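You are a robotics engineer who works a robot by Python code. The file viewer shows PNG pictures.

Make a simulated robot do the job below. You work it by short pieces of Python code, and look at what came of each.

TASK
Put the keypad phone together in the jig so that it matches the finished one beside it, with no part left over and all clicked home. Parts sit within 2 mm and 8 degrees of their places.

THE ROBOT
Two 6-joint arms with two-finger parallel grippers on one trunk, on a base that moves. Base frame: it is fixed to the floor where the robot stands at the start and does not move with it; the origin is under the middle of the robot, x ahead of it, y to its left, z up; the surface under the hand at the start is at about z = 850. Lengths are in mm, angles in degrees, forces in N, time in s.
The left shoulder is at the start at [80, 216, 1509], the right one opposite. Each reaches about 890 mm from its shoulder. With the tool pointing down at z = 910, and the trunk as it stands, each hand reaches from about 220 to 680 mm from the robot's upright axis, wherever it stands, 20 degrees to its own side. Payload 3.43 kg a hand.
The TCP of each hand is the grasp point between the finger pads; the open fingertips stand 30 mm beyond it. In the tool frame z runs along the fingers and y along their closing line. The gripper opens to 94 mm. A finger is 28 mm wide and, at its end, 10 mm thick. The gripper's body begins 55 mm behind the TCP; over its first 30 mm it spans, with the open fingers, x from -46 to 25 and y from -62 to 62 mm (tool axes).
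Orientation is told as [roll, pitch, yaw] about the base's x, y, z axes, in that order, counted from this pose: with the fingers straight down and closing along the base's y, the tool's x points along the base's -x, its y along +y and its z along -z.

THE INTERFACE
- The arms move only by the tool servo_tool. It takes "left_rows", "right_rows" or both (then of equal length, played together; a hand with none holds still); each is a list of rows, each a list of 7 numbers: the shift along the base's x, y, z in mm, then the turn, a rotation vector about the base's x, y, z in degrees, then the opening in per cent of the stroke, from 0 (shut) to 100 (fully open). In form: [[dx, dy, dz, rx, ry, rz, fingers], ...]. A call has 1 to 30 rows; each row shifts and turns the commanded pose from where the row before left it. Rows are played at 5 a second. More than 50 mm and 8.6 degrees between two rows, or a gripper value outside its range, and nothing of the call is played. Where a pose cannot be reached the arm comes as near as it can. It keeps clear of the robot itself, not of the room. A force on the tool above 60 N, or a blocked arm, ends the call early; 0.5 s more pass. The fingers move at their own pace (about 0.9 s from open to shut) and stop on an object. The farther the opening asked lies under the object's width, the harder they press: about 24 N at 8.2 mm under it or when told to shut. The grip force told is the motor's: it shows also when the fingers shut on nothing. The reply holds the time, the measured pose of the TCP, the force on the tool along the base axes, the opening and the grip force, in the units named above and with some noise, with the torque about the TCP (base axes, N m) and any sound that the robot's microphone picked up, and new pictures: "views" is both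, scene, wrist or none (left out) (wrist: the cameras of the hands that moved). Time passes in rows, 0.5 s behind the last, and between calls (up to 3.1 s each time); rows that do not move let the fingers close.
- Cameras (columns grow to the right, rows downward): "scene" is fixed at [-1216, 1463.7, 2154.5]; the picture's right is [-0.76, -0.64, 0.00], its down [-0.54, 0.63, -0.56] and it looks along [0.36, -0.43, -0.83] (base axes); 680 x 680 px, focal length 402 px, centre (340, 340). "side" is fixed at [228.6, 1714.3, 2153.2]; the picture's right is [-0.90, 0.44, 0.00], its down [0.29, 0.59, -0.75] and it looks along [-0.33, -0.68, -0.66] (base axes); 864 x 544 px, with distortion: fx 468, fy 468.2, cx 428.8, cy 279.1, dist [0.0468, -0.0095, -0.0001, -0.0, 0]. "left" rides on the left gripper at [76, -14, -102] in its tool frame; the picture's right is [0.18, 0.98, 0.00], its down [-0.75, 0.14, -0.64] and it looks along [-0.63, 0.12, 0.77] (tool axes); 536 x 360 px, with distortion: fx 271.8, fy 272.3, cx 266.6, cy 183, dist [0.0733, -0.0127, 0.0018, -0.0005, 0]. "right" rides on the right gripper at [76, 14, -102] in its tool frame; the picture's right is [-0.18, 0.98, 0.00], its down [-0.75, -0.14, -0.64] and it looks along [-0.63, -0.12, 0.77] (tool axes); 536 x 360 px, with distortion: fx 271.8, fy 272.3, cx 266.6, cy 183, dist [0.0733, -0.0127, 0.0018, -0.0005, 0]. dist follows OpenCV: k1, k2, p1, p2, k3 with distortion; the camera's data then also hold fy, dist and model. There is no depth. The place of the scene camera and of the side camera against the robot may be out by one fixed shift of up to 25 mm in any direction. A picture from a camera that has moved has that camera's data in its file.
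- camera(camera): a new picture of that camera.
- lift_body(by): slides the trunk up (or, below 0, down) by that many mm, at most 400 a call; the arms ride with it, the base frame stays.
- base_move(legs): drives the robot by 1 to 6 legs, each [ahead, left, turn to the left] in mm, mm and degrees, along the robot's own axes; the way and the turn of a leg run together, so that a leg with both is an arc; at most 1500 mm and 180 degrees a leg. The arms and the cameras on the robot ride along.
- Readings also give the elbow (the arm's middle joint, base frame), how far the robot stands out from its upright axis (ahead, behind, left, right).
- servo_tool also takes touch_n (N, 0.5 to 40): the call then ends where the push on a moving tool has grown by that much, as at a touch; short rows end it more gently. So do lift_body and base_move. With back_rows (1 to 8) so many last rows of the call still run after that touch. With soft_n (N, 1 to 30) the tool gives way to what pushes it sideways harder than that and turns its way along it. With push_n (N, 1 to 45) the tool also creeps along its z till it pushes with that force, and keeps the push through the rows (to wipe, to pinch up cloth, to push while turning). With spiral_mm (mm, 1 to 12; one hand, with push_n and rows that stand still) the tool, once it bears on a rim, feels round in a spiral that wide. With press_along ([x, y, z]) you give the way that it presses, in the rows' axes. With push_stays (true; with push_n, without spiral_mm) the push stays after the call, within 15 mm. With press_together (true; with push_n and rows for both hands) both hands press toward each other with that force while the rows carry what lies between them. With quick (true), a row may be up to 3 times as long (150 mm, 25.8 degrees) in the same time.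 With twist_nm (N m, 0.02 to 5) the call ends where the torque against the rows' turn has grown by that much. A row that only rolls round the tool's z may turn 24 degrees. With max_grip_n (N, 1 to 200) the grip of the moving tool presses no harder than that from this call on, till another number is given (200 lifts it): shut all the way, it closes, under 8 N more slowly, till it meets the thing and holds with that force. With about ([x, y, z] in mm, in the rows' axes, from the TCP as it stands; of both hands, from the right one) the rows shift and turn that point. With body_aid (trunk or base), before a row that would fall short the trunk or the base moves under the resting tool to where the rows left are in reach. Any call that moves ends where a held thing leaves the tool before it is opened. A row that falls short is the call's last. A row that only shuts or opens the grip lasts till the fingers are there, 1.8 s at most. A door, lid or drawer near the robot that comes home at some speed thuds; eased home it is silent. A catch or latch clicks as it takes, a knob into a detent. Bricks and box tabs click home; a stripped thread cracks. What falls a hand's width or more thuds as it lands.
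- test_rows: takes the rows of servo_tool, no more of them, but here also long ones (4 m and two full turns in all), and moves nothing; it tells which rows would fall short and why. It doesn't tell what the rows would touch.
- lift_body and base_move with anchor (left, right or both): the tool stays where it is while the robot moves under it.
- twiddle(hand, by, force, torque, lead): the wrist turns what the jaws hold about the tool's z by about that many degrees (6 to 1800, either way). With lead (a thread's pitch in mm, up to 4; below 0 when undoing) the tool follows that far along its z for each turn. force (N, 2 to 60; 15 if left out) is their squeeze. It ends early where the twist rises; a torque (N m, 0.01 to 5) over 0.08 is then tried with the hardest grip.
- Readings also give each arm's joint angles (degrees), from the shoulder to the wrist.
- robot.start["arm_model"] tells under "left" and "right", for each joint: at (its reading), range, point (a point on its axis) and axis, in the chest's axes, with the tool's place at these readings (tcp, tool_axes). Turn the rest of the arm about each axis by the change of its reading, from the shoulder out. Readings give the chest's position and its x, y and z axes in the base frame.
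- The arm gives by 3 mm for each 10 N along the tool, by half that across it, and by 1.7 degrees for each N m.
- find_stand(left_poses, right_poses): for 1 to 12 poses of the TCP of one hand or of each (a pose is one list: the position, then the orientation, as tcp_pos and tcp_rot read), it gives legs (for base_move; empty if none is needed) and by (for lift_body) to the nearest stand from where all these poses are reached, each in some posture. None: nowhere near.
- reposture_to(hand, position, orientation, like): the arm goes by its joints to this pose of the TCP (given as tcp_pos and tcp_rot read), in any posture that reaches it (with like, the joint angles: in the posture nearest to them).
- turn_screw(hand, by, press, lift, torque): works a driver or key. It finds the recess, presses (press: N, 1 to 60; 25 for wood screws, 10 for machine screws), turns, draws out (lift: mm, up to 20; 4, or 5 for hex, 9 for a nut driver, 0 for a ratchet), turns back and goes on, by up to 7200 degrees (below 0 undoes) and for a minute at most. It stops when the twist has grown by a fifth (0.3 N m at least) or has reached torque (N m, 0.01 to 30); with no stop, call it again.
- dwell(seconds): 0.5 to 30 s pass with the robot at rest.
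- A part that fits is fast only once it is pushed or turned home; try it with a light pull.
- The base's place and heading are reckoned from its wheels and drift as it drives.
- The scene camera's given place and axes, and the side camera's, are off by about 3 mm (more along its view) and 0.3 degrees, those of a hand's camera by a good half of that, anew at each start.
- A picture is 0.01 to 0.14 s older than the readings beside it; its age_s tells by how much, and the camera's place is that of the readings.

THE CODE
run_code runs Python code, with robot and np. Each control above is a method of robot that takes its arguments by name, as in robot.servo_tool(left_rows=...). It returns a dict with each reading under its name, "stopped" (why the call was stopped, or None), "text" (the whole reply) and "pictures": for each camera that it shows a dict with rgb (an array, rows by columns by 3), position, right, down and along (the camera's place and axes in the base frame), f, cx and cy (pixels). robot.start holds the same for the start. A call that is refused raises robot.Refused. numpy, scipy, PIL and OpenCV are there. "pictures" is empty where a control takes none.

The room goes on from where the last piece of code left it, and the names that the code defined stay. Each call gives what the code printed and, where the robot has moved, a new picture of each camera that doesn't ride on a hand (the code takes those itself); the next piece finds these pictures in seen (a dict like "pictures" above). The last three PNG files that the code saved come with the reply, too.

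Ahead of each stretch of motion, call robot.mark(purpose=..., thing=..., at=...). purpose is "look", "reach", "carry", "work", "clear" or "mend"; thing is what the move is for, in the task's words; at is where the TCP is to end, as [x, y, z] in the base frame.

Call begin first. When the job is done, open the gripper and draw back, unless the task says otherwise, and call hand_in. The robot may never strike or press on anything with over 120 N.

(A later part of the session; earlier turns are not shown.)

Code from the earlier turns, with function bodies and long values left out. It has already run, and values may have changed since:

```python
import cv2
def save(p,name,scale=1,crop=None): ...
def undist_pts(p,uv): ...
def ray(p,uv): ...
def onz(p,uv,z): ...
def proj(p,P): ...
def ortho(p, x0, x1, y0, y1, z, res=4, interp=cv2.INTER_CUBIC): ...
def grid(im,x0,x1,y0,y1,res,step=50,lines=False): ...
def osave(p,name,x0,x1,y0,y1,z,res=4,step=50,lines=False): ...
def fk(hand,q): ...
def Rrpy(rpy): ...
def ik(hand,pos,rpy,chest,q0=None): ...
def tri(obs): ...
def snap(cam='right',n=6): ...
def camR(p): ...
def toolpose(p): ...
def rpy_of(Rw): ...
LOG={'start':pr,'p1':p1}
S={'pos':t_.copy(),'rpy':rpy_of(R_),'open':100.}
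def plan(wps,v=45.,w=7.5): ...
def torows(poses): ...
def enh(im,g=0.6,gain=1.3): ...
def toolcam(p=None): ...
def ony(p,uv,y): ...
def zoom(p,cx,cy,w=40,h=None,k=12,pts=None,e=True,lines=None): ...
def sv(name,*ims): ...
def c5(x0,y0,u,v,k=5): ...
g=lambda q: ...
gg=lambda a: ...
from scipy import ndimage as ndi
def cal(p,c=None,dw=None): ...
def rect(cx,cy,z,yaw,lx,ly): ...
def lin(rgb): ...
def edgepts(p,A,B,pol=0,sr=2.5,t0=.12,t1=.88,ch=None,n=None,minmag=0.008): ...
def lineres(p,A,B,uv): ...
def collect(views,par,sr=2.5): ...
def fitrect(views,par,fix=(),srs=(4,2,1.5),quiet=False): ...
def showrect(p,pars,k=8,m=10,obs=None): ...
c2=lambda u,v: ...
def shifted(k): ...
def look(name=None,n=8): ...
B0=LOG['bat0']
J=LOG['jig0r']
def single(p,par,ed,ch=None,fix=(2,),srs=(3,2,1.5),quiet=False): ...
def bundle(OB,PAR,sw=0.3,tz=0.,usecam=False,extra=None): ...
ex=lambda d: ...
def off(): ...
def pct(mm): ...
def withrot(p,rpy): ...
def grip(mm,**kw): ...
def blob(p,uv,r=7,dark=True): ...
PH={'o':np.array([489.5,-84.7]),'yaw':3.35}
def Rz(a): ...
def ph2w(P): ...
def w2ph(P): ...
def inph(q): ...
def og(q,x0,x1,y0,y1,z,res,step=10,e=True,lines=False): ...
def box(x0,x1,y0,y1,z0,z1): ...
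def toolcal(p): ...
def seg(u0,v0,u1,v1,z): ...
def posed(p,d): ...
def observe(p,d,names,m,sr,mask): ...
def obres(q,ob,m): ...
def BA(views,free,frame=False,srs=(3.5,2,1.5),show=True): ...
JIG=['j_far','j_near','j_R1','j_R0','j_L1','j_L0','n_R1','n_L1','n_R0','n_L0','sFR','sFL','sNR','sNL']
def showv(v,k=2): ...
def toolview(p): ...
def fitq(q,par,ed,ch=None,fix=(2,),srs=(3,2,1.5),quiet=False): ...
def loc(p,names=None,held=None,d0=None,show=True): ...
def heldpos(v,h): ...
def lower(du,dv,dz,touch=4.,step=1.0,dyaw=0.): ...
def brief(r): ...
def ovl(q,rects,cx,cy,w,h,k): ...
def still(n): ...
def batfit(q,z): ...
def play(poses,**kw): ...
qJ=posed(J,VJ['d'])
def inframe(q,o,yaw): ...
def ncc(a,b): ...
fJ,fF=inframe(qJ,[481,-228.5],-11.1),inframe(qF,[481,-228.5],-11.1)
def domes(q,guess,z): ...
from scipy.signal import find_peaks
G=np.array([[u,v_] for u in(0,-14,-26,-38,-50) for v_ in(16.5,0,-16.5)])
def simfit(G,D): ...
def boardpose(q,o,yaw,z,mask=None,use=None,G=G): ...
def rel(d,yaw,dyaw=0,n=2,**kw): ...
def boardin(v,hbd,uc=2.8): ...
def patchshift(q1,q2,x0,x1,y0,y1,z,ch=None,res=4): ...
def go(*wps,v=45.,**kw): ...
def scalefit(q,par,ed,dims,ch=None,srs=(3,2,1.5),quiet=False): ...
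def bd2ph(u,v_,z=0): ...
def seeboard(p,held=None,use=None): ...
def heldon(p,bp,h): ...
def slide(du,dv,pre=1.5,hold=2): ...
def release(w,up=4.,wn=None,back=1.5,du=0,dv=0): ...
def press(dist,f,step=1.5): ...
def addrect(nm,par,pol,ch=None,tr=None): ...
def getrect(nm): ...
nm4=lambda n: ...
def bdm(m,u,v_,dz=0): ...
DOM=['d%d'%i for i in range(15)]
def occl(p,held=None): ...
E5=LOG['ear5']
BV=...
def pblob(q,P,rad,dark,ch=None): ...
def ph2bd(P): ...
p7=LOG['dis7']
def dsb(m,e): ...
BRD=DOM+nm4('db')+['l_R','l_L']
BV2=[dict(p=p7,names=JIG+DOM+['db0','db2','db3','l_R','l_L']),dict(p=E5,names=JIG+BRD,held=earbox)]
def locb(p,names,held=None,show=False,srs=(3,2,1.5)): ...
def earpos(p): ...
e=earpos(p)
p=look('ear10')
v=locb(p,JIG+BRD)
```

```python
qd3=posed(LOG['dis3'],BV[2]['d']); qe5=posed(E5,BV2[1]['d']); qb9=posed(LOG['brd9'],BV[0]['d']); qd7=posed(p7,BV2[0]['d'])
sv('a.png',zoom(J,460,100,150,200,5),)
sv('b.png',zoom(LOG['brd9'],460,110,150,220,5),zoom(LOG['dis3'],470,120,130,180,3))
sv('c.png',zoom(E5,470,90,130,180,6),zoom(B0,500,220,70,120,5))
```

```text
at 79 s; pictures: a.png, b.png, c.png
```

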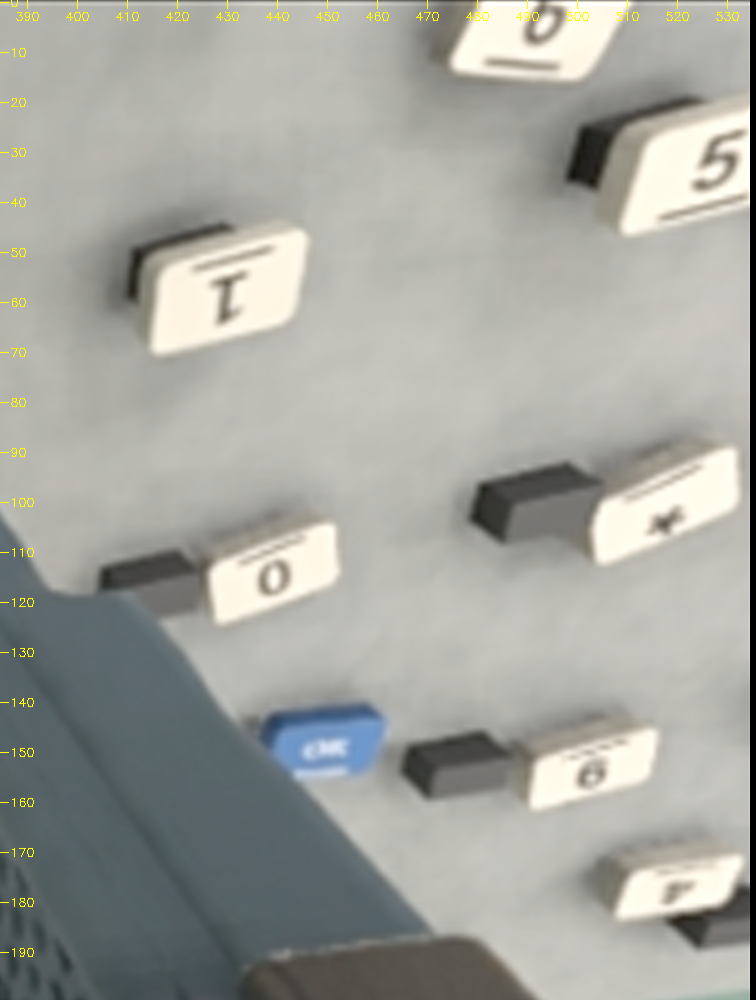

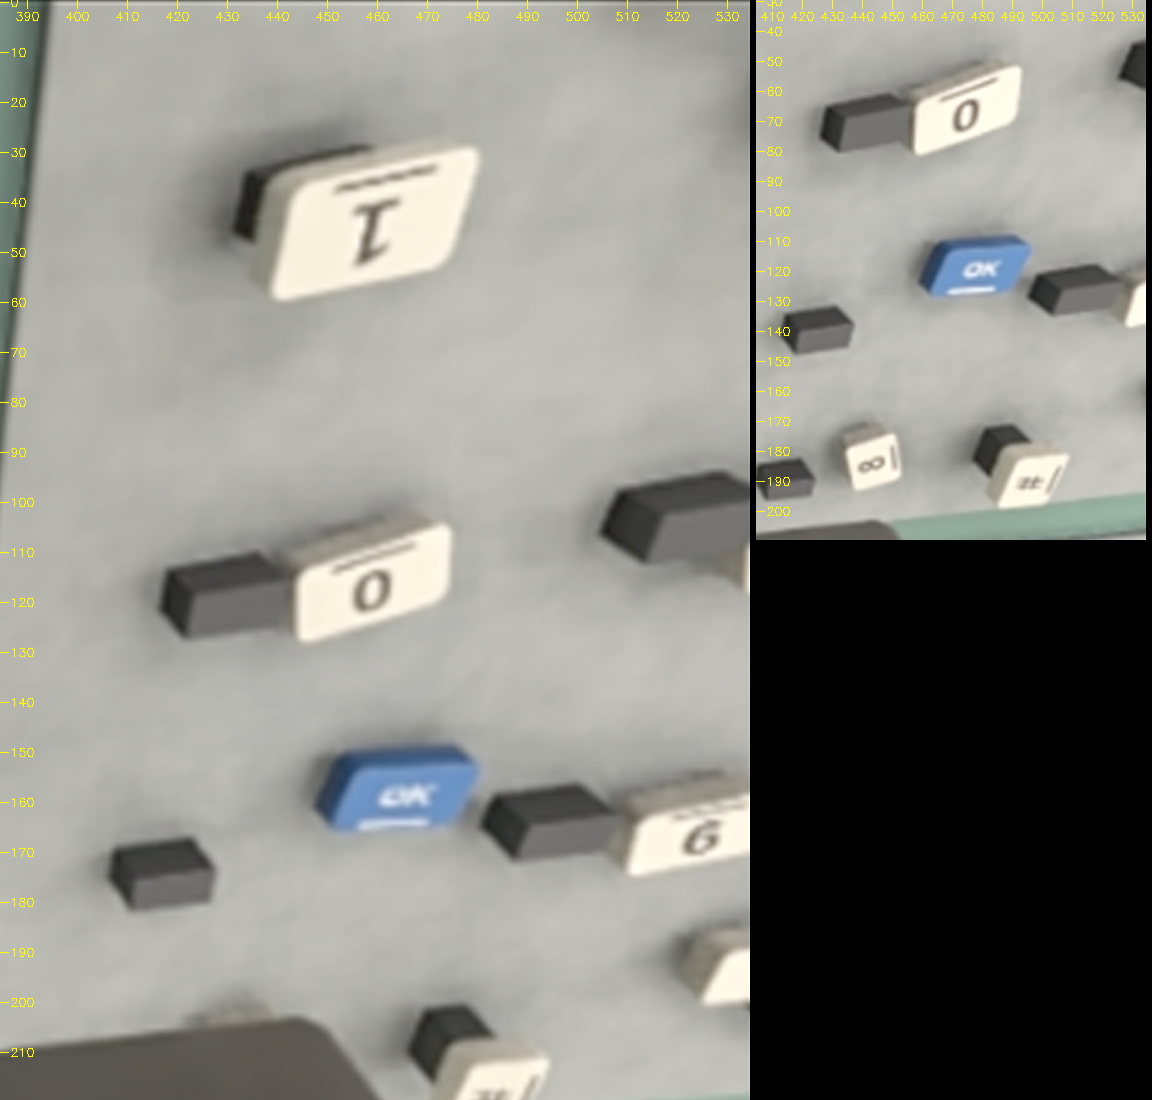

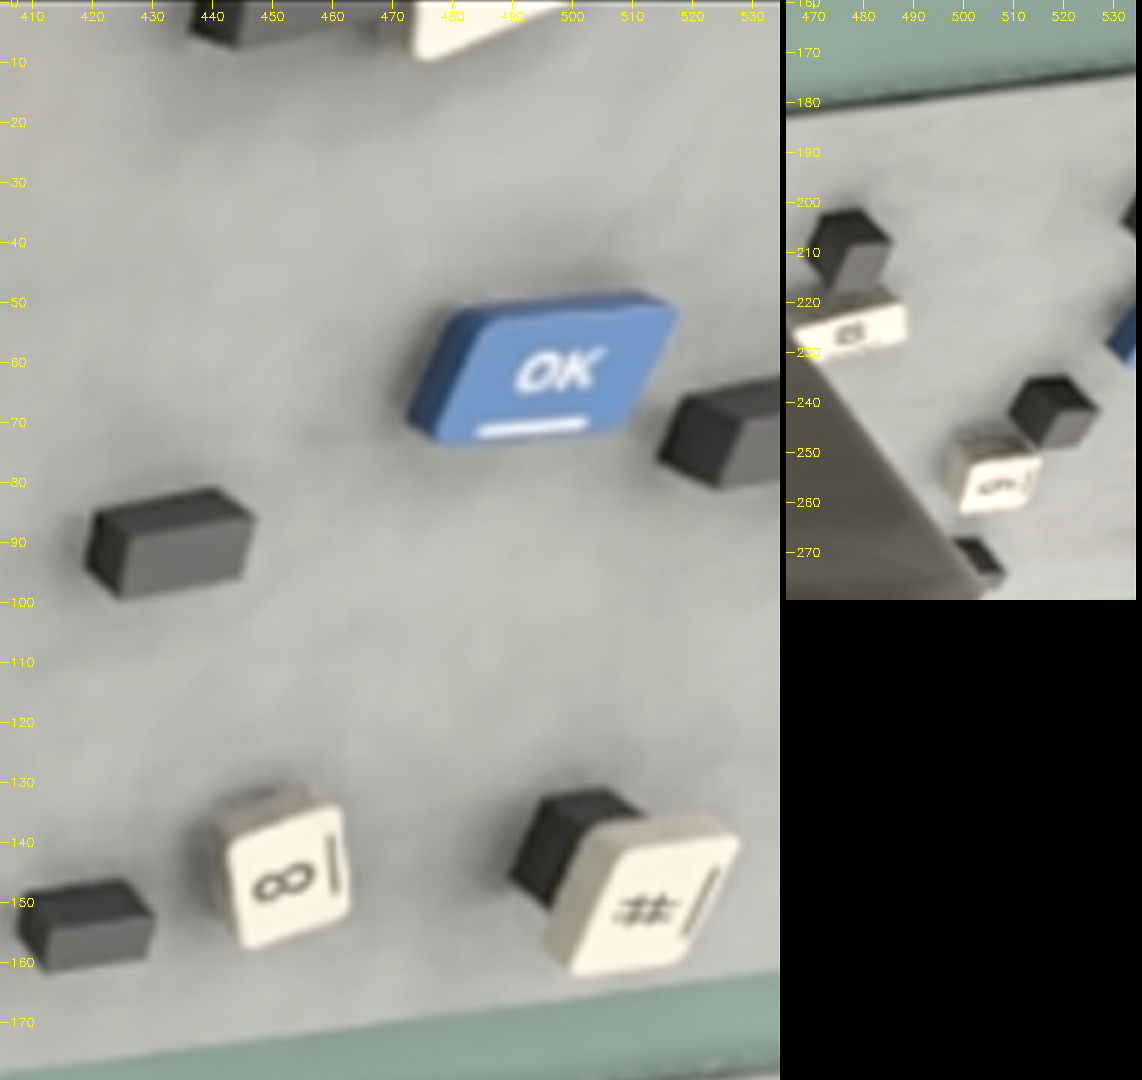

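```python
robot.mark(purpose='reach',thing='keys',at=[462,55,930])
c=S['pos']
go((c+[-2,3,12],[0,0,3.35],S['open']),(c+[-18,25,24],[0,0,3.35],pct(26)),([458,52,930],[0,0,3.35],pct(26)))
p=look('keys0'); save(p,'r.png',2)
sv('a.png',og(inph(cal(p)),-95,125,55,230,857,5))
```

```text
t 80.4 | pos [457.2, 53.9, 929.2] F [0.6, -0.5, -1.0] T [0.0, 0.0, 0.03] w 25.9 gf 0.0 q6 -108.4 trunk 80.0
cam-read [ 0.31 -0.3  -0.54] read-cmd [-0.8  1.9 -0.8] rpy cam [-0.25 -0.    3.33] read [-0.1  0.1  3.4]
at 80 s; pictures: scene, side, r.png, a.png
```

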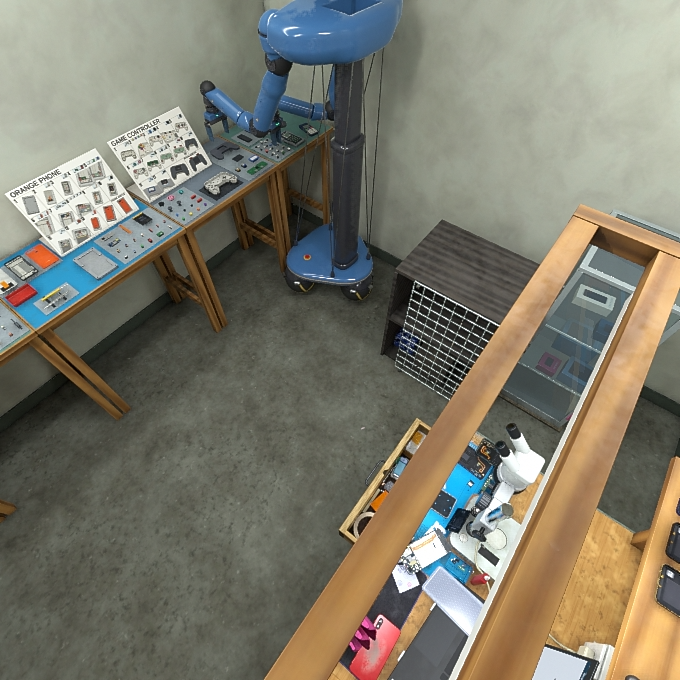

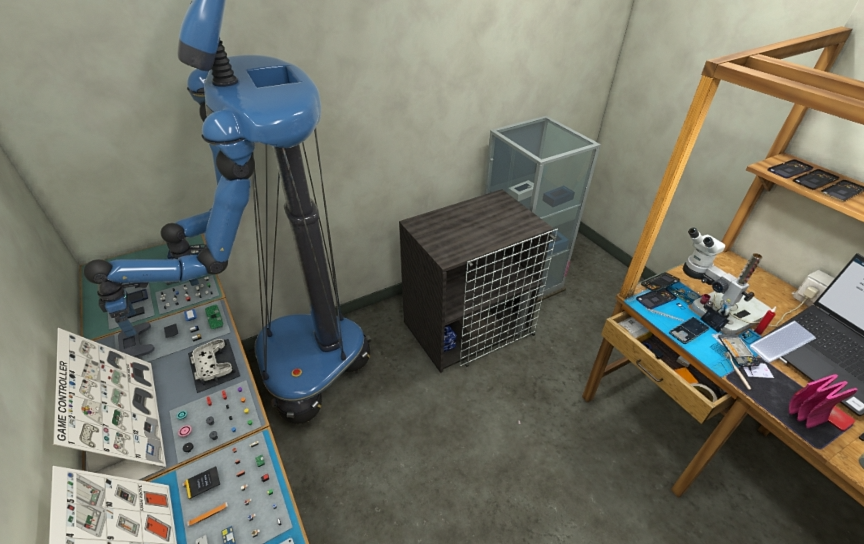

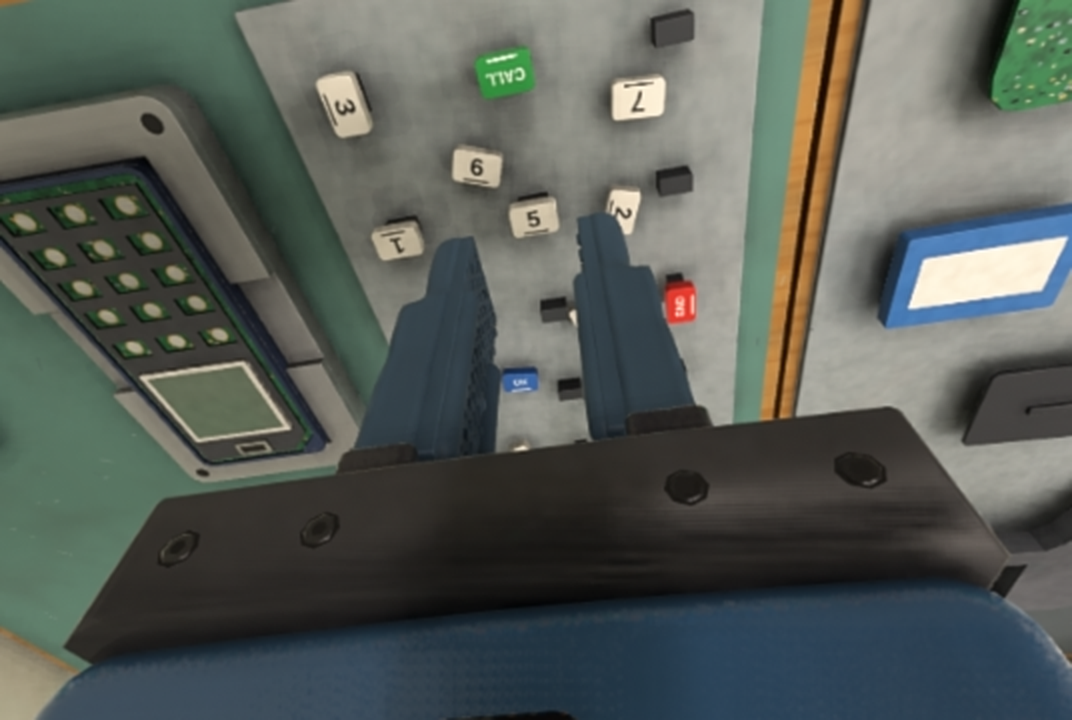

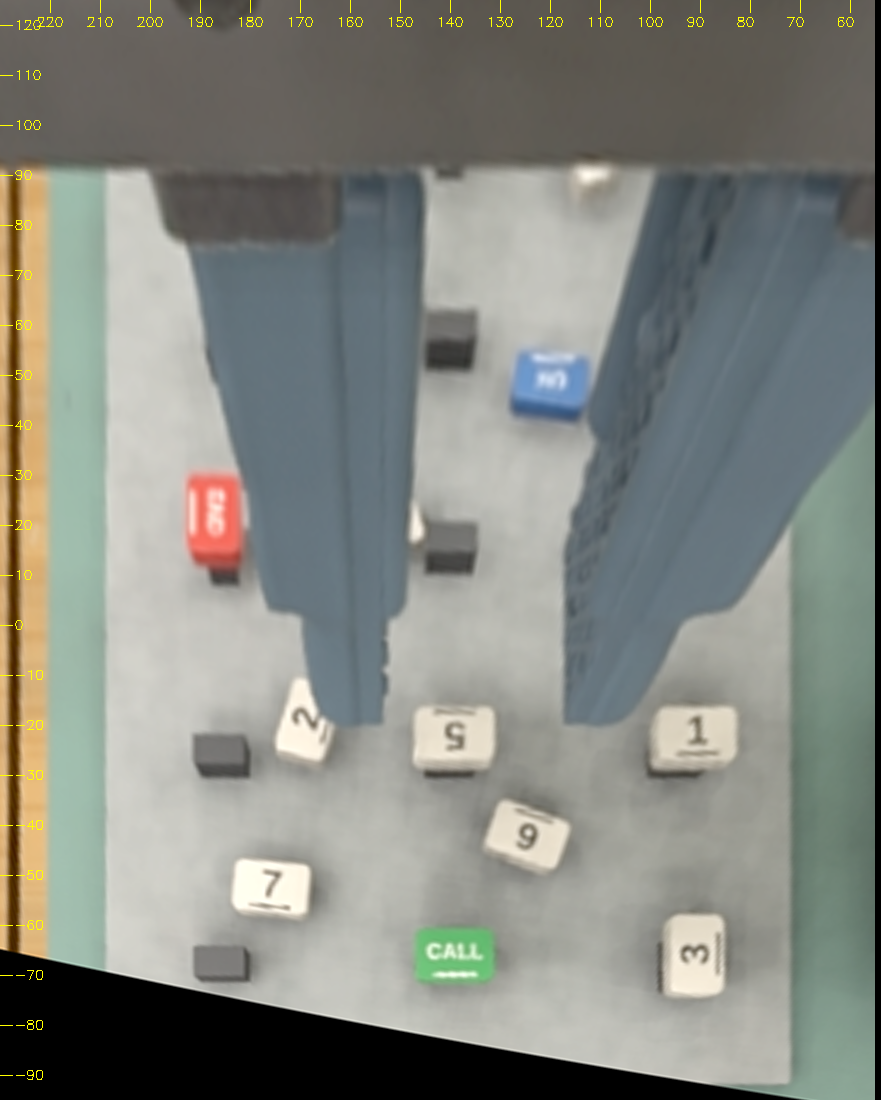

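```python
K0=LOG['keys0']; vk=locb(K0,['j_far','j_near','j_L1','j_L0','j_R1','sNL','sFR','n_R1','n_R0']+DOM+nm4('db'),show=True)
VW={'K0':inph(vk['q']),'J':inph(qJ),'b9':inph(qb9),'d3':inph(qd3),'e5':inph(qe5),'e10':inph(v['q'])}
def sweep(a,b,c,z0,hw=5,hv=6,zs=None):
    """height at which the two views of the patch that view a sees at c (on z0) agree best"""
    A,B=VW[a],VW[b]; uv=proj(A,[c[0],c[1],z0]); best=[]
    for z in (np.arange(850,868,.2) if zs is None else zs):
        P=onz(A,uv,z)[0]; ia=gg(ortho(A,P[0]-hw,P[0]+hw,P[1]-hv,P[1]+hv,z,4)); ib=gg(ortho(B,P[0]-hw,P[0]+hw,P[1]-hv,P[1]+hv,z,4))
        best.append((ncc(ndi.gaussian_filter(ia,1.5),ndi.gaussian_filter(ib,1.5)),z,P))
    n,z,P=max(best,key=lambda t:-9 if np.isnan(t[0]) else t[0]); return np.round(P,2),round(float(n),2)
print('1',sweep('K0','J',(-22.5,91),857,4.5,5),sweep('K0','b9',(-22.5,91),857,4.5,5))
print('OK',sweep('K0','J',(50,120),857,4,5),sweep('K0','e5',(50,120),857,4,5),sweep('K0','d3',(50,120),857,4,5))
print('5',sweep('K0','J',(-21.5,139),857,4.5,3.5))
print('blk',sweep('K0','J',(16,140),857,7,7),sweep('K0','d3',(58,140),857,7,7))
sv('a.png',og(VW['K0'],-80,35,70,200,863,8,10))
sv('b.png',og(VW['d3'],0,115,70,200,855.5,8,10))
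sv('c.png',og(VW['J'],-40,115,70,200,855.5,7,10))
```

```text
{'bx': (-2.55, 0.08), 'by': (0.07, 0.09), 'ba': (-0.03, 0.08)} [490.84 -84.45] 3.35
 d [-0.56 -0.99 -0.37  0.1  -0.15  0.04] sd [0.17 0.15 0.32] [('j_near', 0.07), ('j_L1', 0.2), ('j_L0', 0.2), ('j_R1', 0.05), ('sNL', [0.07, -0.17]), ('sFR', [0.08, 0.04]), ('n_R1', 0.05), ('n_R0', 0.02), ('d0', [-0.09, -0.0]), ('d1', [0.02, -0.05]), ('d2', [0.04, -0.0]), ('d3', [-0.01, -0.02]), ('d4', [-0.04, -0.04]), ('d5', [-0.01, 0.05]), ('d6', [-0.03, -0.0]), ('d7', [-0.02, -0.03]), ('d8', [0.1, -0.01]), ('d9', [-0.02, -0.03]), ('d10', [0.05, 0.04]), ('d11', [-0.01, -0.03]), ('d12', [-0.04, 0.05]), ('d13', [0.02, -0.0]), ('d14', [0.05, -0.0]), ('db0', -0.15), ('db1', -0.14), ('db2', -0.04), ('db3', -0.04)]
 board [-2.55  0.07 -0.03] tool on board [-23.63 139.05  63.25] rpy [-0.15 -0.16  0.04]  true-cmd [-1.36  0.91 -1.17]
1 (array([-26.43,  94.11, 865.6 ]), 0.97) (array([-26.43,  94.11, 865.6 ]), 0.94)
OK (array([ 49.47, 120.12, 857.6 ]), 0.88) (array([ 49.82, 120.04, 857.2 ]), 0.87) (array([ 50., 120., 857.]), 0.91)
5 (array([-19.74, 138.68, 853.2 ]), 0.63)
blk (array([ 15.59, 140.05, 857.6 ]), 0.8) (array([ 63.35, 139.54, 851.2 ]), 0.78)
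at 80 s; pictures: a.png, b.png, c.png
```

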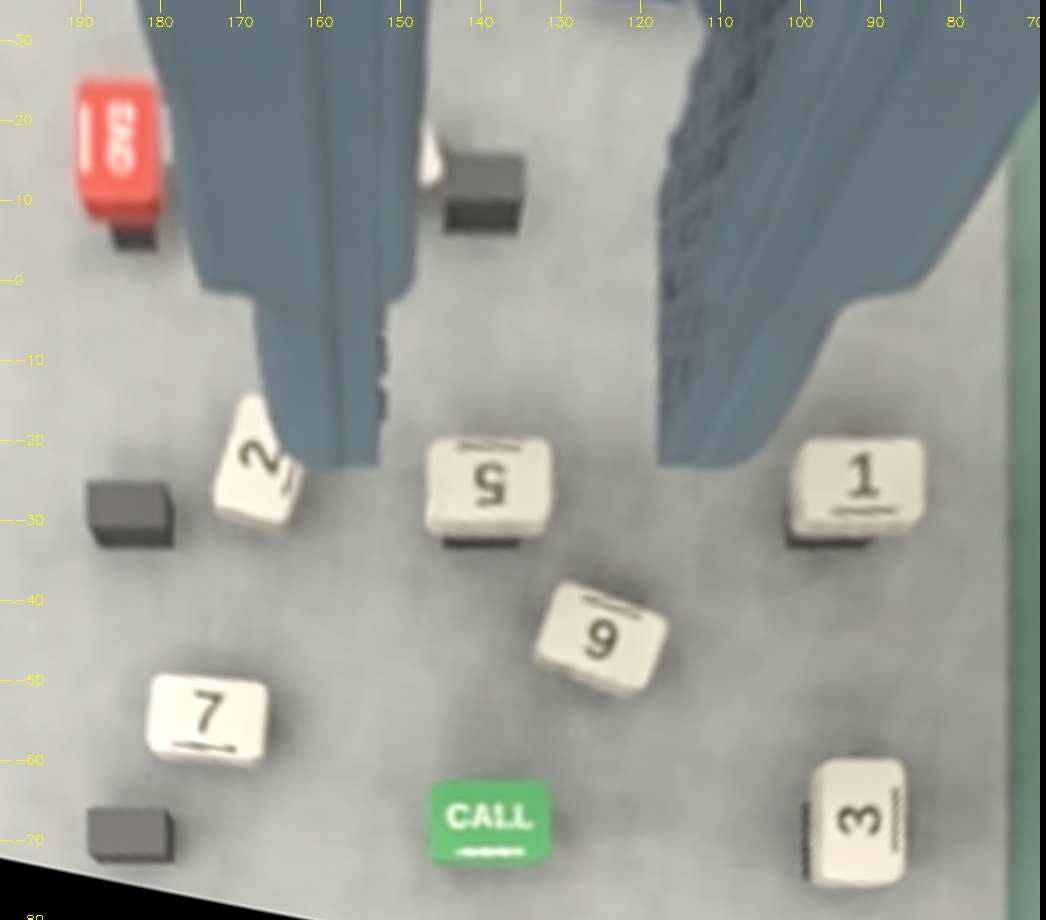

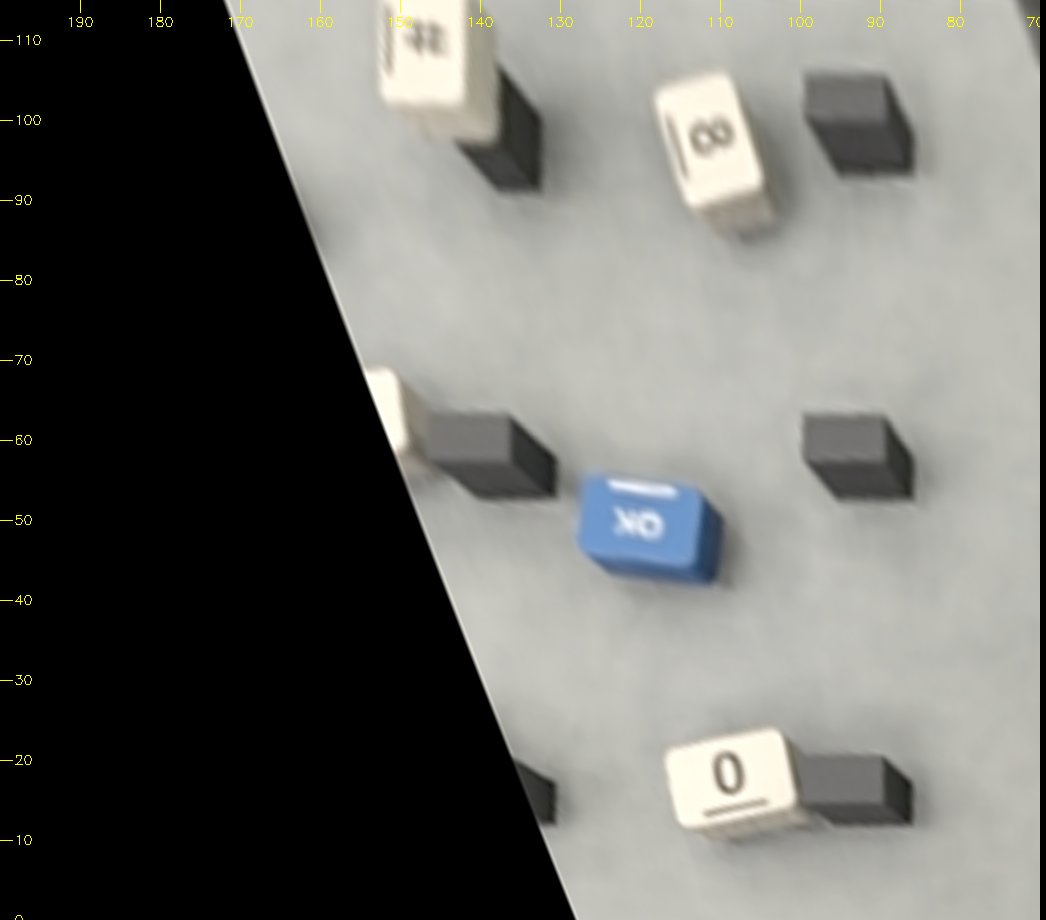

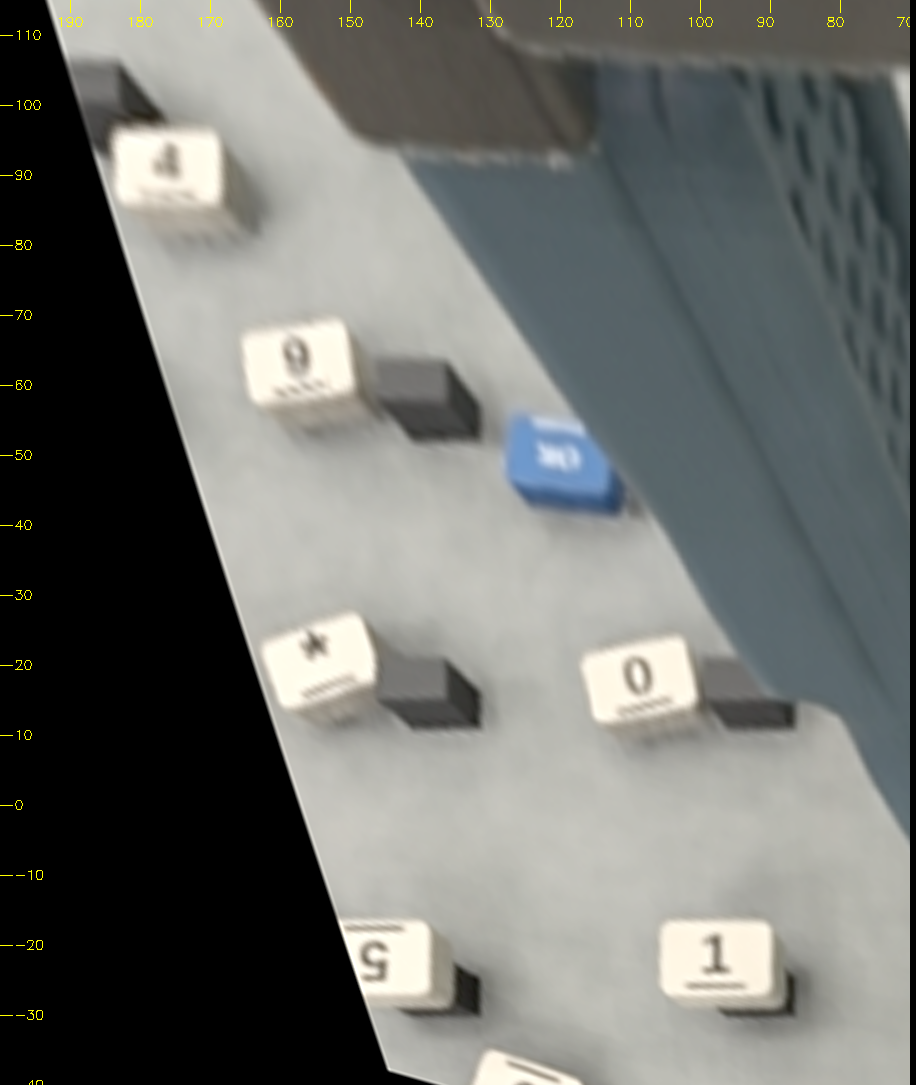

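```python
NAMES=['CALL','OK','END','1','2','3','4','5','6','7','8','9','*','0','#']
SLOT={n:G[i] for i,n in enumerate(NAMES)}
zt_=861.7; res=10
o=ortho(fF,-62,8,-30,30,zt_,res).astype(float); og_=o.mean(2)
def edges(pr_,x1,res,h=3):
    gr=np.gradient(ndi.gaussian_filter1d(pr_,2)); out=[]
    for i in find_peaks(np.abs(gr),height=h)[0]:
        a,b,c=np.abs(gr[i-1:i+2]); out.append((round(x1-(i+.5+.5*(a-c)/(a-2*b+c))/res,2),int(np.sign(gr[i])),round(abs(gr[i]),1)))
    return [(float(a),b,float(c)) for a,b,c in out]
for uu in(-13,-24,-36,-48):
    i=int((8-uu)*res); print('row',uu,edges(og_[i-6:i+6].mean(0),30,res,4))
for vv in(22,5.5,-5.5,-22):
    j=int((30-vv)*res); print('col',vv,edges(og_[:,j-4:j+4].mean(1),8,res,3))
j=300; print('mid',edges(og_[:,j-30:j+30].mean(1),8,res,2))
```

```text
row -13 [(23.81, 1, 11.8), (17.38, -1, 5.5), (15.48, 1, 7.8), (8.7, -1, 10.8), (7.38, 1, 11.1), (1.29, -1, 6.7), (-1.81, 1, 7.0), (-7.81, -1, 11.7), (-9.19, 1, 11.4), (-15.2, -1, 6.2), (-18.4, 1, 6.2), (-24.36, -1, 8.7)]
row -24 [(23.75, 1, 10.2), (8.72, -1, 12.0), (7.27, 1, 12.9), (-7.74, -1, 12.9), (-9.17, 1, 11.9), (-24.13, -1, 10.6)]
row -36 [(23.81, 1, 11.6), (18.14, -1, 4.2), (14.54, 1, 5.0), (8.75, -1, 15.1), (7.34, 1, 15.2), (-7.66, -1, 14.9), (-9.22, 1, 13.3), (-24.14, -1, 11.8)]
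row -48 [(23.8, 1, 15.7), (16.78, -1, 10.0), (15.85, 1, 9.9), (14.28, 1, 4.8), (8.79, -1, 16.2), (7.41, 1, 16.8), (-7.63, -1, 16.1), (-9.06, 1, 15.9), (-24.02, -1, 12.2)]
col 22 [(3.35, 1, 3.1), (-6.85, -1, 6.3), (-10.57, 1, 9.1), (-20.54, -1, 9.6), (-22.51, 1, 10.1), (-32.36, -1, 8.6), (-34.63, 1, 12.1), (-44.56, -1, 10.9), (-45.13, -1, 8.6), (-46.53, 1, 17.0), (-56.57, -1, 15.5)]
col 5.5 [(-6.75, -1, 4.6), (-10.62, 1, 10.3), (-20.59, -1, 7.5), (-22.67, 1, 7.5), (-32.75, -1, 10.2), (-34.57, 1, 14.3), (-44.51, -1, 10.2), (-45.73, -1, 5.1), (-46.69, 1, 16.2), (-56.7, -1, 17.5)]
col -5.5 [(-6.81, -1, 3.6), (-10.56, 1, 10.4), (-20.63, -1, 8.6), (-22.71, 1, 7.2), (-32.67, -1, 11.9), (-34.66, 1, 11.8), (-44.6, -1, 9.7), (-45.59, -1, 6.8), (-46.71, 1, 17.5), (-56.64, -1, 16.6)]
col -22 [(-6.93, -1, 3.8), (-10.45, 1, 8.7), (-20.63, -1, 6.6), (-22.8, 1, 8.0), (-32.77, -1, 7.7), (-34.79, 1, 11.5), (-44.79, -1, 7.8), (-45.72, -1, 5.6), (-46.75, 1, 15.9), (-56.76, -1, 19.3)]
mid [(3.43, 1, 2.6), (0.38, 1, 6.0), (-2.4, -1, 4.4), (-4.87, 1, 8.2), (-6.08, -1, 10.0), (-8.68, -1, 2.6), (-10.6, 1, 10.5), (-12.43, -1, 5.4), (-13.84, 1, 3.0), (-16.55, -1, 3.8), (-17.84, 1, 6.9), (-19.01, -1, 6.5), (-19.95, 1, 4.8), (-20.77, -1, 6.5), (-22.76, 1, 7.9), (-24.36, -1, 5.1), (-25.26, 1, 2.9), (-26.26, -1, 3.5), (-27.24, 1, 3.9), (-28.37, -1, 3.4), (-29.59, 1, 7.1), (-30.83, -1, 9.7), (-31.93, 1, 10.0), (-32.82, -1, 12.9), (-34.6, 1, 12.8), (-36.32, -1, 6.0), (-40.74, -1, 3.0), (-41.75, 1, 7.1), (-43.03, -1, 15.4), (-43.82, 1, 8.7), (-44.82, -1, 8.5), (-45.66, -1, 7.5), (-46.72, 1, 17.2), (-48.49, -1, 7.7), (-49.61, 1, 2.7), (-52.53, -1, 2.4), (-53.57, 1, 8.2), (-55.0, -1, 12.1), (-55.74, 1, 12.3), (-56.69, -1, 18.0)]
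at 80 s; pictures: none, as the robot has not moved
```

```python
from scipy.optimize import minimize
KO=np.array([-1.63,-.2]); TU,TV=np.meshgrid(np.arange(4.4,-4.41,-.2),np.arange(6.4,-6.41,-.2),indexing='ij')
def spl(p):
    if 'spl' not in p or p.get('splid')!=id(p['rgb']): p['spl']=ndi.spline_filter(p['rgb'].astype(np.float32).mean(2),3); p['splid']=id(p['rgb'])
    return p['spl']
def ksample(q,x,y,z,a):
    c,s_=np.cos(np.radians(a)),np.sin(np.radians(a))
    uv=proj(q,np.stack([(x+c*TU-s_*TV).ravel(),(y+s_*TU+c*TV).ravel(),np.full(TU.size,z)],1))
    return ndi.map_coordinates(spl(q),uv[:,::-1].T,order=3,prefilter=False,mode='nearest').reshape(TU.shape),uv
def hpf(a): return ndi.gaussian_filter(a,1.2)-ndi.gaussian_filter(a,9)
TPL={n:hpf(ksample(fF,*(KO+SLOT[n]),zt_,0)[0]) for n in NAMES}
def keyfit(q,n,g0,z,mask=None,coarse=2.,ang=6,fixa=False):
    T_=TPL[n]
    def sc(x):
        a,uv=ksample(q,x[0],x[1],z,x[2]*5); a=hpf(a)
        if mask is None: return -ncc(a,T_)
        ok=~mask[np.clip(np.round(uv[:,1]).astype(int),0,359),np.clip(np.round(uv[:,0]).astype(int),0,535)].reshape(TU.shape)
        return -ncc(a[ok],T_[ok]) if ok.sum()>500 else 0.
    cand=[np.array([g0[0]+a,g0[1]+b,(g0[2]+c)/5]) for a in np.arange(-coarse,coarse+.01,.5) for b in np.arange(-coarse,coarse+.01,.66) for c in ((-ang,0,ang) if ang else (0,))]
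    x0=min(cand,key=sc)
    r=minimize(sc,x0,method='Nelder-Mead',options=dict(initial_simplex=np.vstack([x0,x0+np.eye(3)*.3]),xatol=.01,fatol=1e-5))
    return np.array([r.x[0],r.x[1],z,r.x[2]*5]),round(float(-r.fun),2)
ZR,ZM=865.55,857.45
GU={'3':('K0',(-66,92),90,ZR),'CALL':('K0',(-66,139),0,ZR),'7':('K0',(-52.5,175.5),-4,ZM),'6':('K0',(-42,124.5),163,ZM),'1':('K0',(-22,91),0,ZR),'5':('K0',(-21.5,139),180,ZR),
    '2':('K0',(-19,168),75,ZM),'END':('K0',(22.5,187),-90,ZR),'OK':('K0',(50,120),173,ZM)}
KEY={}
for n,(vw,c,a,z) in GU.items():
    g0=onz(VW[vw],proj(VW[vw],[*c,857]),z)[0]; KEY[n],s_=keyfit(VW[vw],n,[g0[0],g0[1],a],z,occl(K0) if n=='2' else None); print(n,np.round(KEY[n],1),s_)
GU2={'0':('d3',(17.5,108.5),13,ZM),'8':('d3',(97.5,112),-75,ZM),'#':('d3',(110,147),-90,ZR),'*':('J',(20.5,154),18,ZM),'9':('J',(63,157.5),9,ZM),'4':('J',(91,176),0,ZM)}
for n,(vw,c,a,z) in GU2.items():
    g0=onz(VW[vw],proj(VW[vw],[*c,855.5]),z)[0]; KEY[n],s_=keyfit(VW[vw],n,[g0[0],g0[1],a],z); print(n,np.round(KEY[n],1),s_)
print('checks',keyfit(VW['J'],'0',KEY['0'][[0,1,3]],ZM),keyfit(VW['e5'],'8',KEY['8'][[0,1,3]],ZM),keyfit(VW['e5'],'#',KEY['#'][[0,1,3]],ZR),keyfit(VW['e5'],'OK',KEY['OK'][[0,1,3]],ZM),keyfit(VW['b9'],'1',KEY['1'][[0,1,3]],ZR))
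for vw,c in [('K0',(-68.3,185)),('K0',(-26,185)),('K0',(15.5,139.5)),('K0',(57.5,139.5)),('e5',(57.5,93.5)),('e5',(99.5,93.5)),('b9',(15.5,93.5))]:
    q=VW[vw]; cp=q['position']; ed={0:(1 if cp[1]<c[1]-6 else -1),1:-1,2:(1 if cp[1]>c[1]+6 else -1),3:1}
    fitq(q,[*c,859,0,5.5,10],ed,fix=(2,3),srs=(2.5,1.5))
```

```text
3 [-68.1  93.  865.6  89.8] 0.98
CALL [-6.820e+01  1.391e+02  8.656e+02  1.000e-01] 0.93
7 [-53.1 174.7 857.4  -5. ] 0.97
6 [-42.6 123.7 857.4 160.8] 0.98
1 [-26.2  93.  865.6   1.4] 0.97
5 [-26.  138.9 865.6 179.7] 0.95
2 [-19.7 167.4 857.4  73.9] 0.97
END [ 16.1 185.1 865.6 -89.8] 0.95
OK [ 48.6 118.9 857.4 177.3] 0.9
0 [ 16.9 107.4 857.4  11.7] 0.98
8 [ 95.9 110.3 857.4 -72.7] 0.93
# [ 99.6 138.2 865.6 -89.6] 0.92
* [ 19.3 152.7 857.4  19.2] 0.95
9 [ 61.6 156.  857.4   9.5] 0.89
4 [8.900e+01 1.743e+02 8.574e+02 6.000e-01] 0.9
checks (array([ 16.63733814, 107.58974366, 857.45      ,  12.61675812]), 0.94) (array([ 96.16491217, 110.54001664, 857.45      , -72.34245131]), 0.96) (array([ 99.85316714, 138.58782845, 865.55      , -89.45907697]), 0.95) (array([ 48.92821699, 118.94198097, 857.45      , 171.77281695]), 0.96) (array([-2.59211370e+01,  9.31144374e+01,  8.65550000e+02,  1.00516113e-01]), 0.95)
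[-68.06 184.95 859.     0.     5.98   9.99]  res [(0, 6, 0.05), (1, 9, -0.01), (2, 6, 0.01), (3, 10, 0.01)]
[-26.2  185.14 859.     0.     5.89   9.96]  res [(0, 4, 0.07), (1, 8, -0.02), (2, 4, 0.04), (3, 8, 0.01)]
[ 15.77 138.5  859.     0.     6.03   9.24]  res [(0, 3, -0.0), (1, 6, -0.01), (2, 1, -0.0), (3, 6, -0.02)]
[ 57.67 139.56 859.     0.     6.02  11.3 ]  res [(0, 3, 0.01), (1, 6, -0.01), (2, 3, 0.04), (3, 6, 0.04)]
[ 57.97  92.9  859.     0.     5.87   9.96]  res [(0, 5, 0.03), (1, 10, -0.0), (2, 5, 0.0), (3, 10, 0.02)]
[ 99.69  92.77 859.     0.     5.75   9.95]  res [(0, 3, 0.13), (1, 8, 0.0), (2, 3, -0.02), (3, 8, 0.02)]
[ 15.99  93.49 859.     0.     5.97  11.1 ]  res [(0, 4, 0.06), (1, 10, -0.01), (2, 4, -0.01), (3, 11, 0.01)]
at 80 s; pictures: none, as the robot has not moved
```

```python
KEY['OK']=np.array([48.9,118.94,ZM,172.]); KEY['8']=np.array([96.1,110.5,ZM,-72.4]); KEY['#']=np.array([99.9,138.9,ZR,-89.7]); KEY['1'][3]=0.2
BLK={}
for i in range(5):
    for j in range(3): BLK[i,j]=np.array([-68.1+42*i,93.+46*j,859.,90. if (i,j) in[(0,0),(2,2),(4,1)] else 0.,6.,10.])
def polydist(A,B):
    A=A[:,:2].astype(np.float32);B=B[:,:2].astype(np.float32)
    dense=lambda P:np.concatenate([np.linspace(P[i],P[(i+1)%4],30) for i in range(4)])
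    d1=-max(cv2.pointPolygonTest(B.reshape(-1,1,2),(float(x),float(y)),True) for x,y in dense(A))
    d2=-max(cv2.pointPolygonTest(A.reshape(-1,1,2),(float(x),float(y)),True) for x,y in B)
    return min(d1,d2)
def fingers(k,g,off,w):
    a=k[3]+g; Rr=Rz(a); T=np.r_[k[:2],0]-Rr@[off,0,0]
    return [rect(*(T+Rr@[0,sg*(w/2+5.25),0])[:2],0,a,28,10.5) for sg in(-1,1)]
def clear_pick(n,g,off,left,w=None,d=3.2):
    k=KEY[n]; w=w or (20 if g%180==0 else 15); zt=k[2]-d
    obs=[('b%d%d'%ij,rect(*b)) for ij,b in BLK.items() if b[2]>zt]+[(m,rect(*KEY[m],10,15)) for m in left if m!=n and KEY[m][2]>zt]
    ds=[(polydist(f,o),nm) for f in fingers(k,g,off,w) for nm,o in obs if np.linalg.norm(o.mean(0)[:2]-k[:2])<50]
    return min(ds) if ds else (99,'')
def clear_place(n,g,off,done):
    k=np.r_[SLOT[n],0,0]; w=19 if g%180==0 else 14
    ds=[(polydist(f,rect(*SLOT[m],0,0,10,15)),m) for f in fingers(k,g,off,w) for m in done]
    return min(ds) if ds else (99,'')
ORDER=[('CALL',0),('#',90),('*',90),('0',90),('END',90),('OK',-90),('7',0),('9',0),('4',0),('1',0),('3',0),('6',0),('5',0),('2',0),('8',0)]
left=list(NAMES); done=[]
for n,g in ORDER:
    print(n,g,' | '.join('%d: %.1f%s/%.1f%s'%(off,*clear_pick(n,g,off,left),*clear_place(n,g,off,done)) for off in(-14,-12,-9,-6,-3,0,3,6,9)))
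    left.remove(n); done.append(n)
```

```text
CALL 0 -14: 9.45/99.0 | -12: 11.45/99.0 | -9: 14.35/99.0 | -6: 17.35/99.0 | -3: 20.35/99.0 | 0: 20.63/99.0 | 3: 20.63/99.0 | 6: 20.63/99.0 | 9: 20.63/99.0
# 90 -14: 99.0/27.5CALL | -12: 99.0/27.5CALL | -9: 99.0/27.6CALL | -6: 99.0/28.0CALL | -3: 99.0/28.8CALL | 0: 99.0/29.8CALL | 3: 99.0/31.1CALL | 6: 99.0/32.6CALL | 9: 99.0/34.3CALL
* 90 -14: -3.5END/25.6# | -12: -1.5END/23.6# | -9: 1.1b21/20.6# | -6: -1.5b21/17.6# | -3: -2.9b21/14.6# | 0: -2.9b21/11.7# | 3: -3.0b21/8.7# | 6: -4.5b21/5.9# | 9: -4.7b21/3.2#
0 90 -14: -0.4b21/2.0* | -12: 0.0b21/2.0* | -9: 2.6b21/2.0* | -6: 1.7b20/2.0* | -3: 1.1b20/2.0# | 0: 0.5b20/2.0# | 3: -0.1b20/2.0# | 6: -0.4b20/2.0# | 9: -0.4b20/2.0#
END 90 -14: 99.0/2.0CALL | -12: 99.0/2.0CALL | -9: 99.0/3.2CALL | -6: 99.0/5.9CALL | -3: 99.0/8.7CALL | 0: 99.0/11.7CALL | 3: 99.0/14.6CALL | 6: 99.0/17.6CALL | 9: 99.0/20.6CALL
OK -90 -14: -2.3b31/2.0END | -12: -2.3b31/2.0END | -9: -2.3b31/2.0END | -6: -2.3b31/2.0END | -3: -0.7b31/2.0CALL | 0: 2.2b31/2.0CALL | 3: 2.1b30/2.0CALL | 6: -0.9b30/2.0CALL | 9: -3.2b30/2.0CALL
7 0 -14: -3.2b12/5.0OK | -12: -3.2b12/5.00 | -9: -0.4b12/2.00 | -6: 2.6b12/-1.00 | -3: 1.9b02/-4.00 | 0: -1.1b02/-4.00 | 3: -3.7b02/-4.00 | 6: -4.2b02/-4.00 | 9: -4.2b02/-4.00
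9 0 -14: -3.54/5.0OK | -12: -1.64/5.00 | -9: -1.9b31/2.00 | -6: -1.9b31/-1.00 | -3: -1.7b31/-4.00 | 0: -1.7b31/-4.00 | 3: -1.7b31/-4.00 | 6: -1.7b31/-4.00 | 9: -1.7b31/-4.00
4 0 -14: -5.0b42/-4.0OK | -12: -5.0b42/-5.0OK | -9: -5.0b42/-2.0OK | -6: -5.0b42/1.0OK | -3: -4.9b42/2.07 | 0: -4.9b42/2.07 | 3: -3.0b42/2.00 | 6: -0.0b42/-1.00 | 9: 3.0b42/-4.00
1 0 -14: 17.85/-4.0OK | -12: 17.85/-4.0OK | -9: 17.85/-4.0OK | -6: 17.85/-4.0OK | -3: 17.85/-4.0OK | 0: 17.85/-5.0OK | 3: 17.85/-2.0OK | 6: 15.23/1.0OK | 9: 12.43/2.04
3 0 -14: 99.0/-4.0OK | -12: 99.0/-4.0OK | -9: 99.0/-4.0OK | -6: 99.0/-4.0OK | -3: 99.0/-4.0OK | 0: 99.0/-5.0OK | 3: 99.0/-2.0OK | 6: 99.0/1.0OK | 9: 99.0/2.09
6 0 -14: -0.7b01/-4.0OK | -12: 1.2b01/-5.0OK | -9: 0.25/-2.0OK | -6: -2.75/1.0OK | -3: -5.05/2.03 | 0: -4.75/2.03 | 3: -4.85/2.00 | 6: -4.95/-1.00 | 9: -5.05/-4.00
5 0 -14: 99.0/-5.04 | -12: 99.0/-5.0CALL | -9: 99.0/-4.01 | -6: 99.0/-4.01 | -3: 99.0/-4.01 | 0: 99.0/-4.01 | 3: 99.0/-4.01 | 6: 99.0/-4.04 | 9: 99.0/-4.0#
2 0 -14: -5.2b12/-5.01 | -12: -5.2b12/-4.01 | -9: -3.9b12/-4.01 | -6: -2.5b12/-4.01 | -3: -2.9b12/-4.01 | 0: -3.0b12/-5.0CALL | 3: -1.5b12/-4.01 | 6: 1.5b12/-4.01 | 9: 4.5b12/-4.01
8 0 -14: 4.0b40/-5.07 | -12: 4.0b40/-4.01 | -9: 4.0b40/-4.01 | -6: 4.3b40/-4.04 | -3: 5.2b40/-4.0# | 0: 6.1b40/-4.0# | 3: 4.6b41/-4.0# | 6: 1.6b41/-4.0# | 9: -1.4b41/-4.0#
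at 80 s; pictures: none, as the robot has not moved
```

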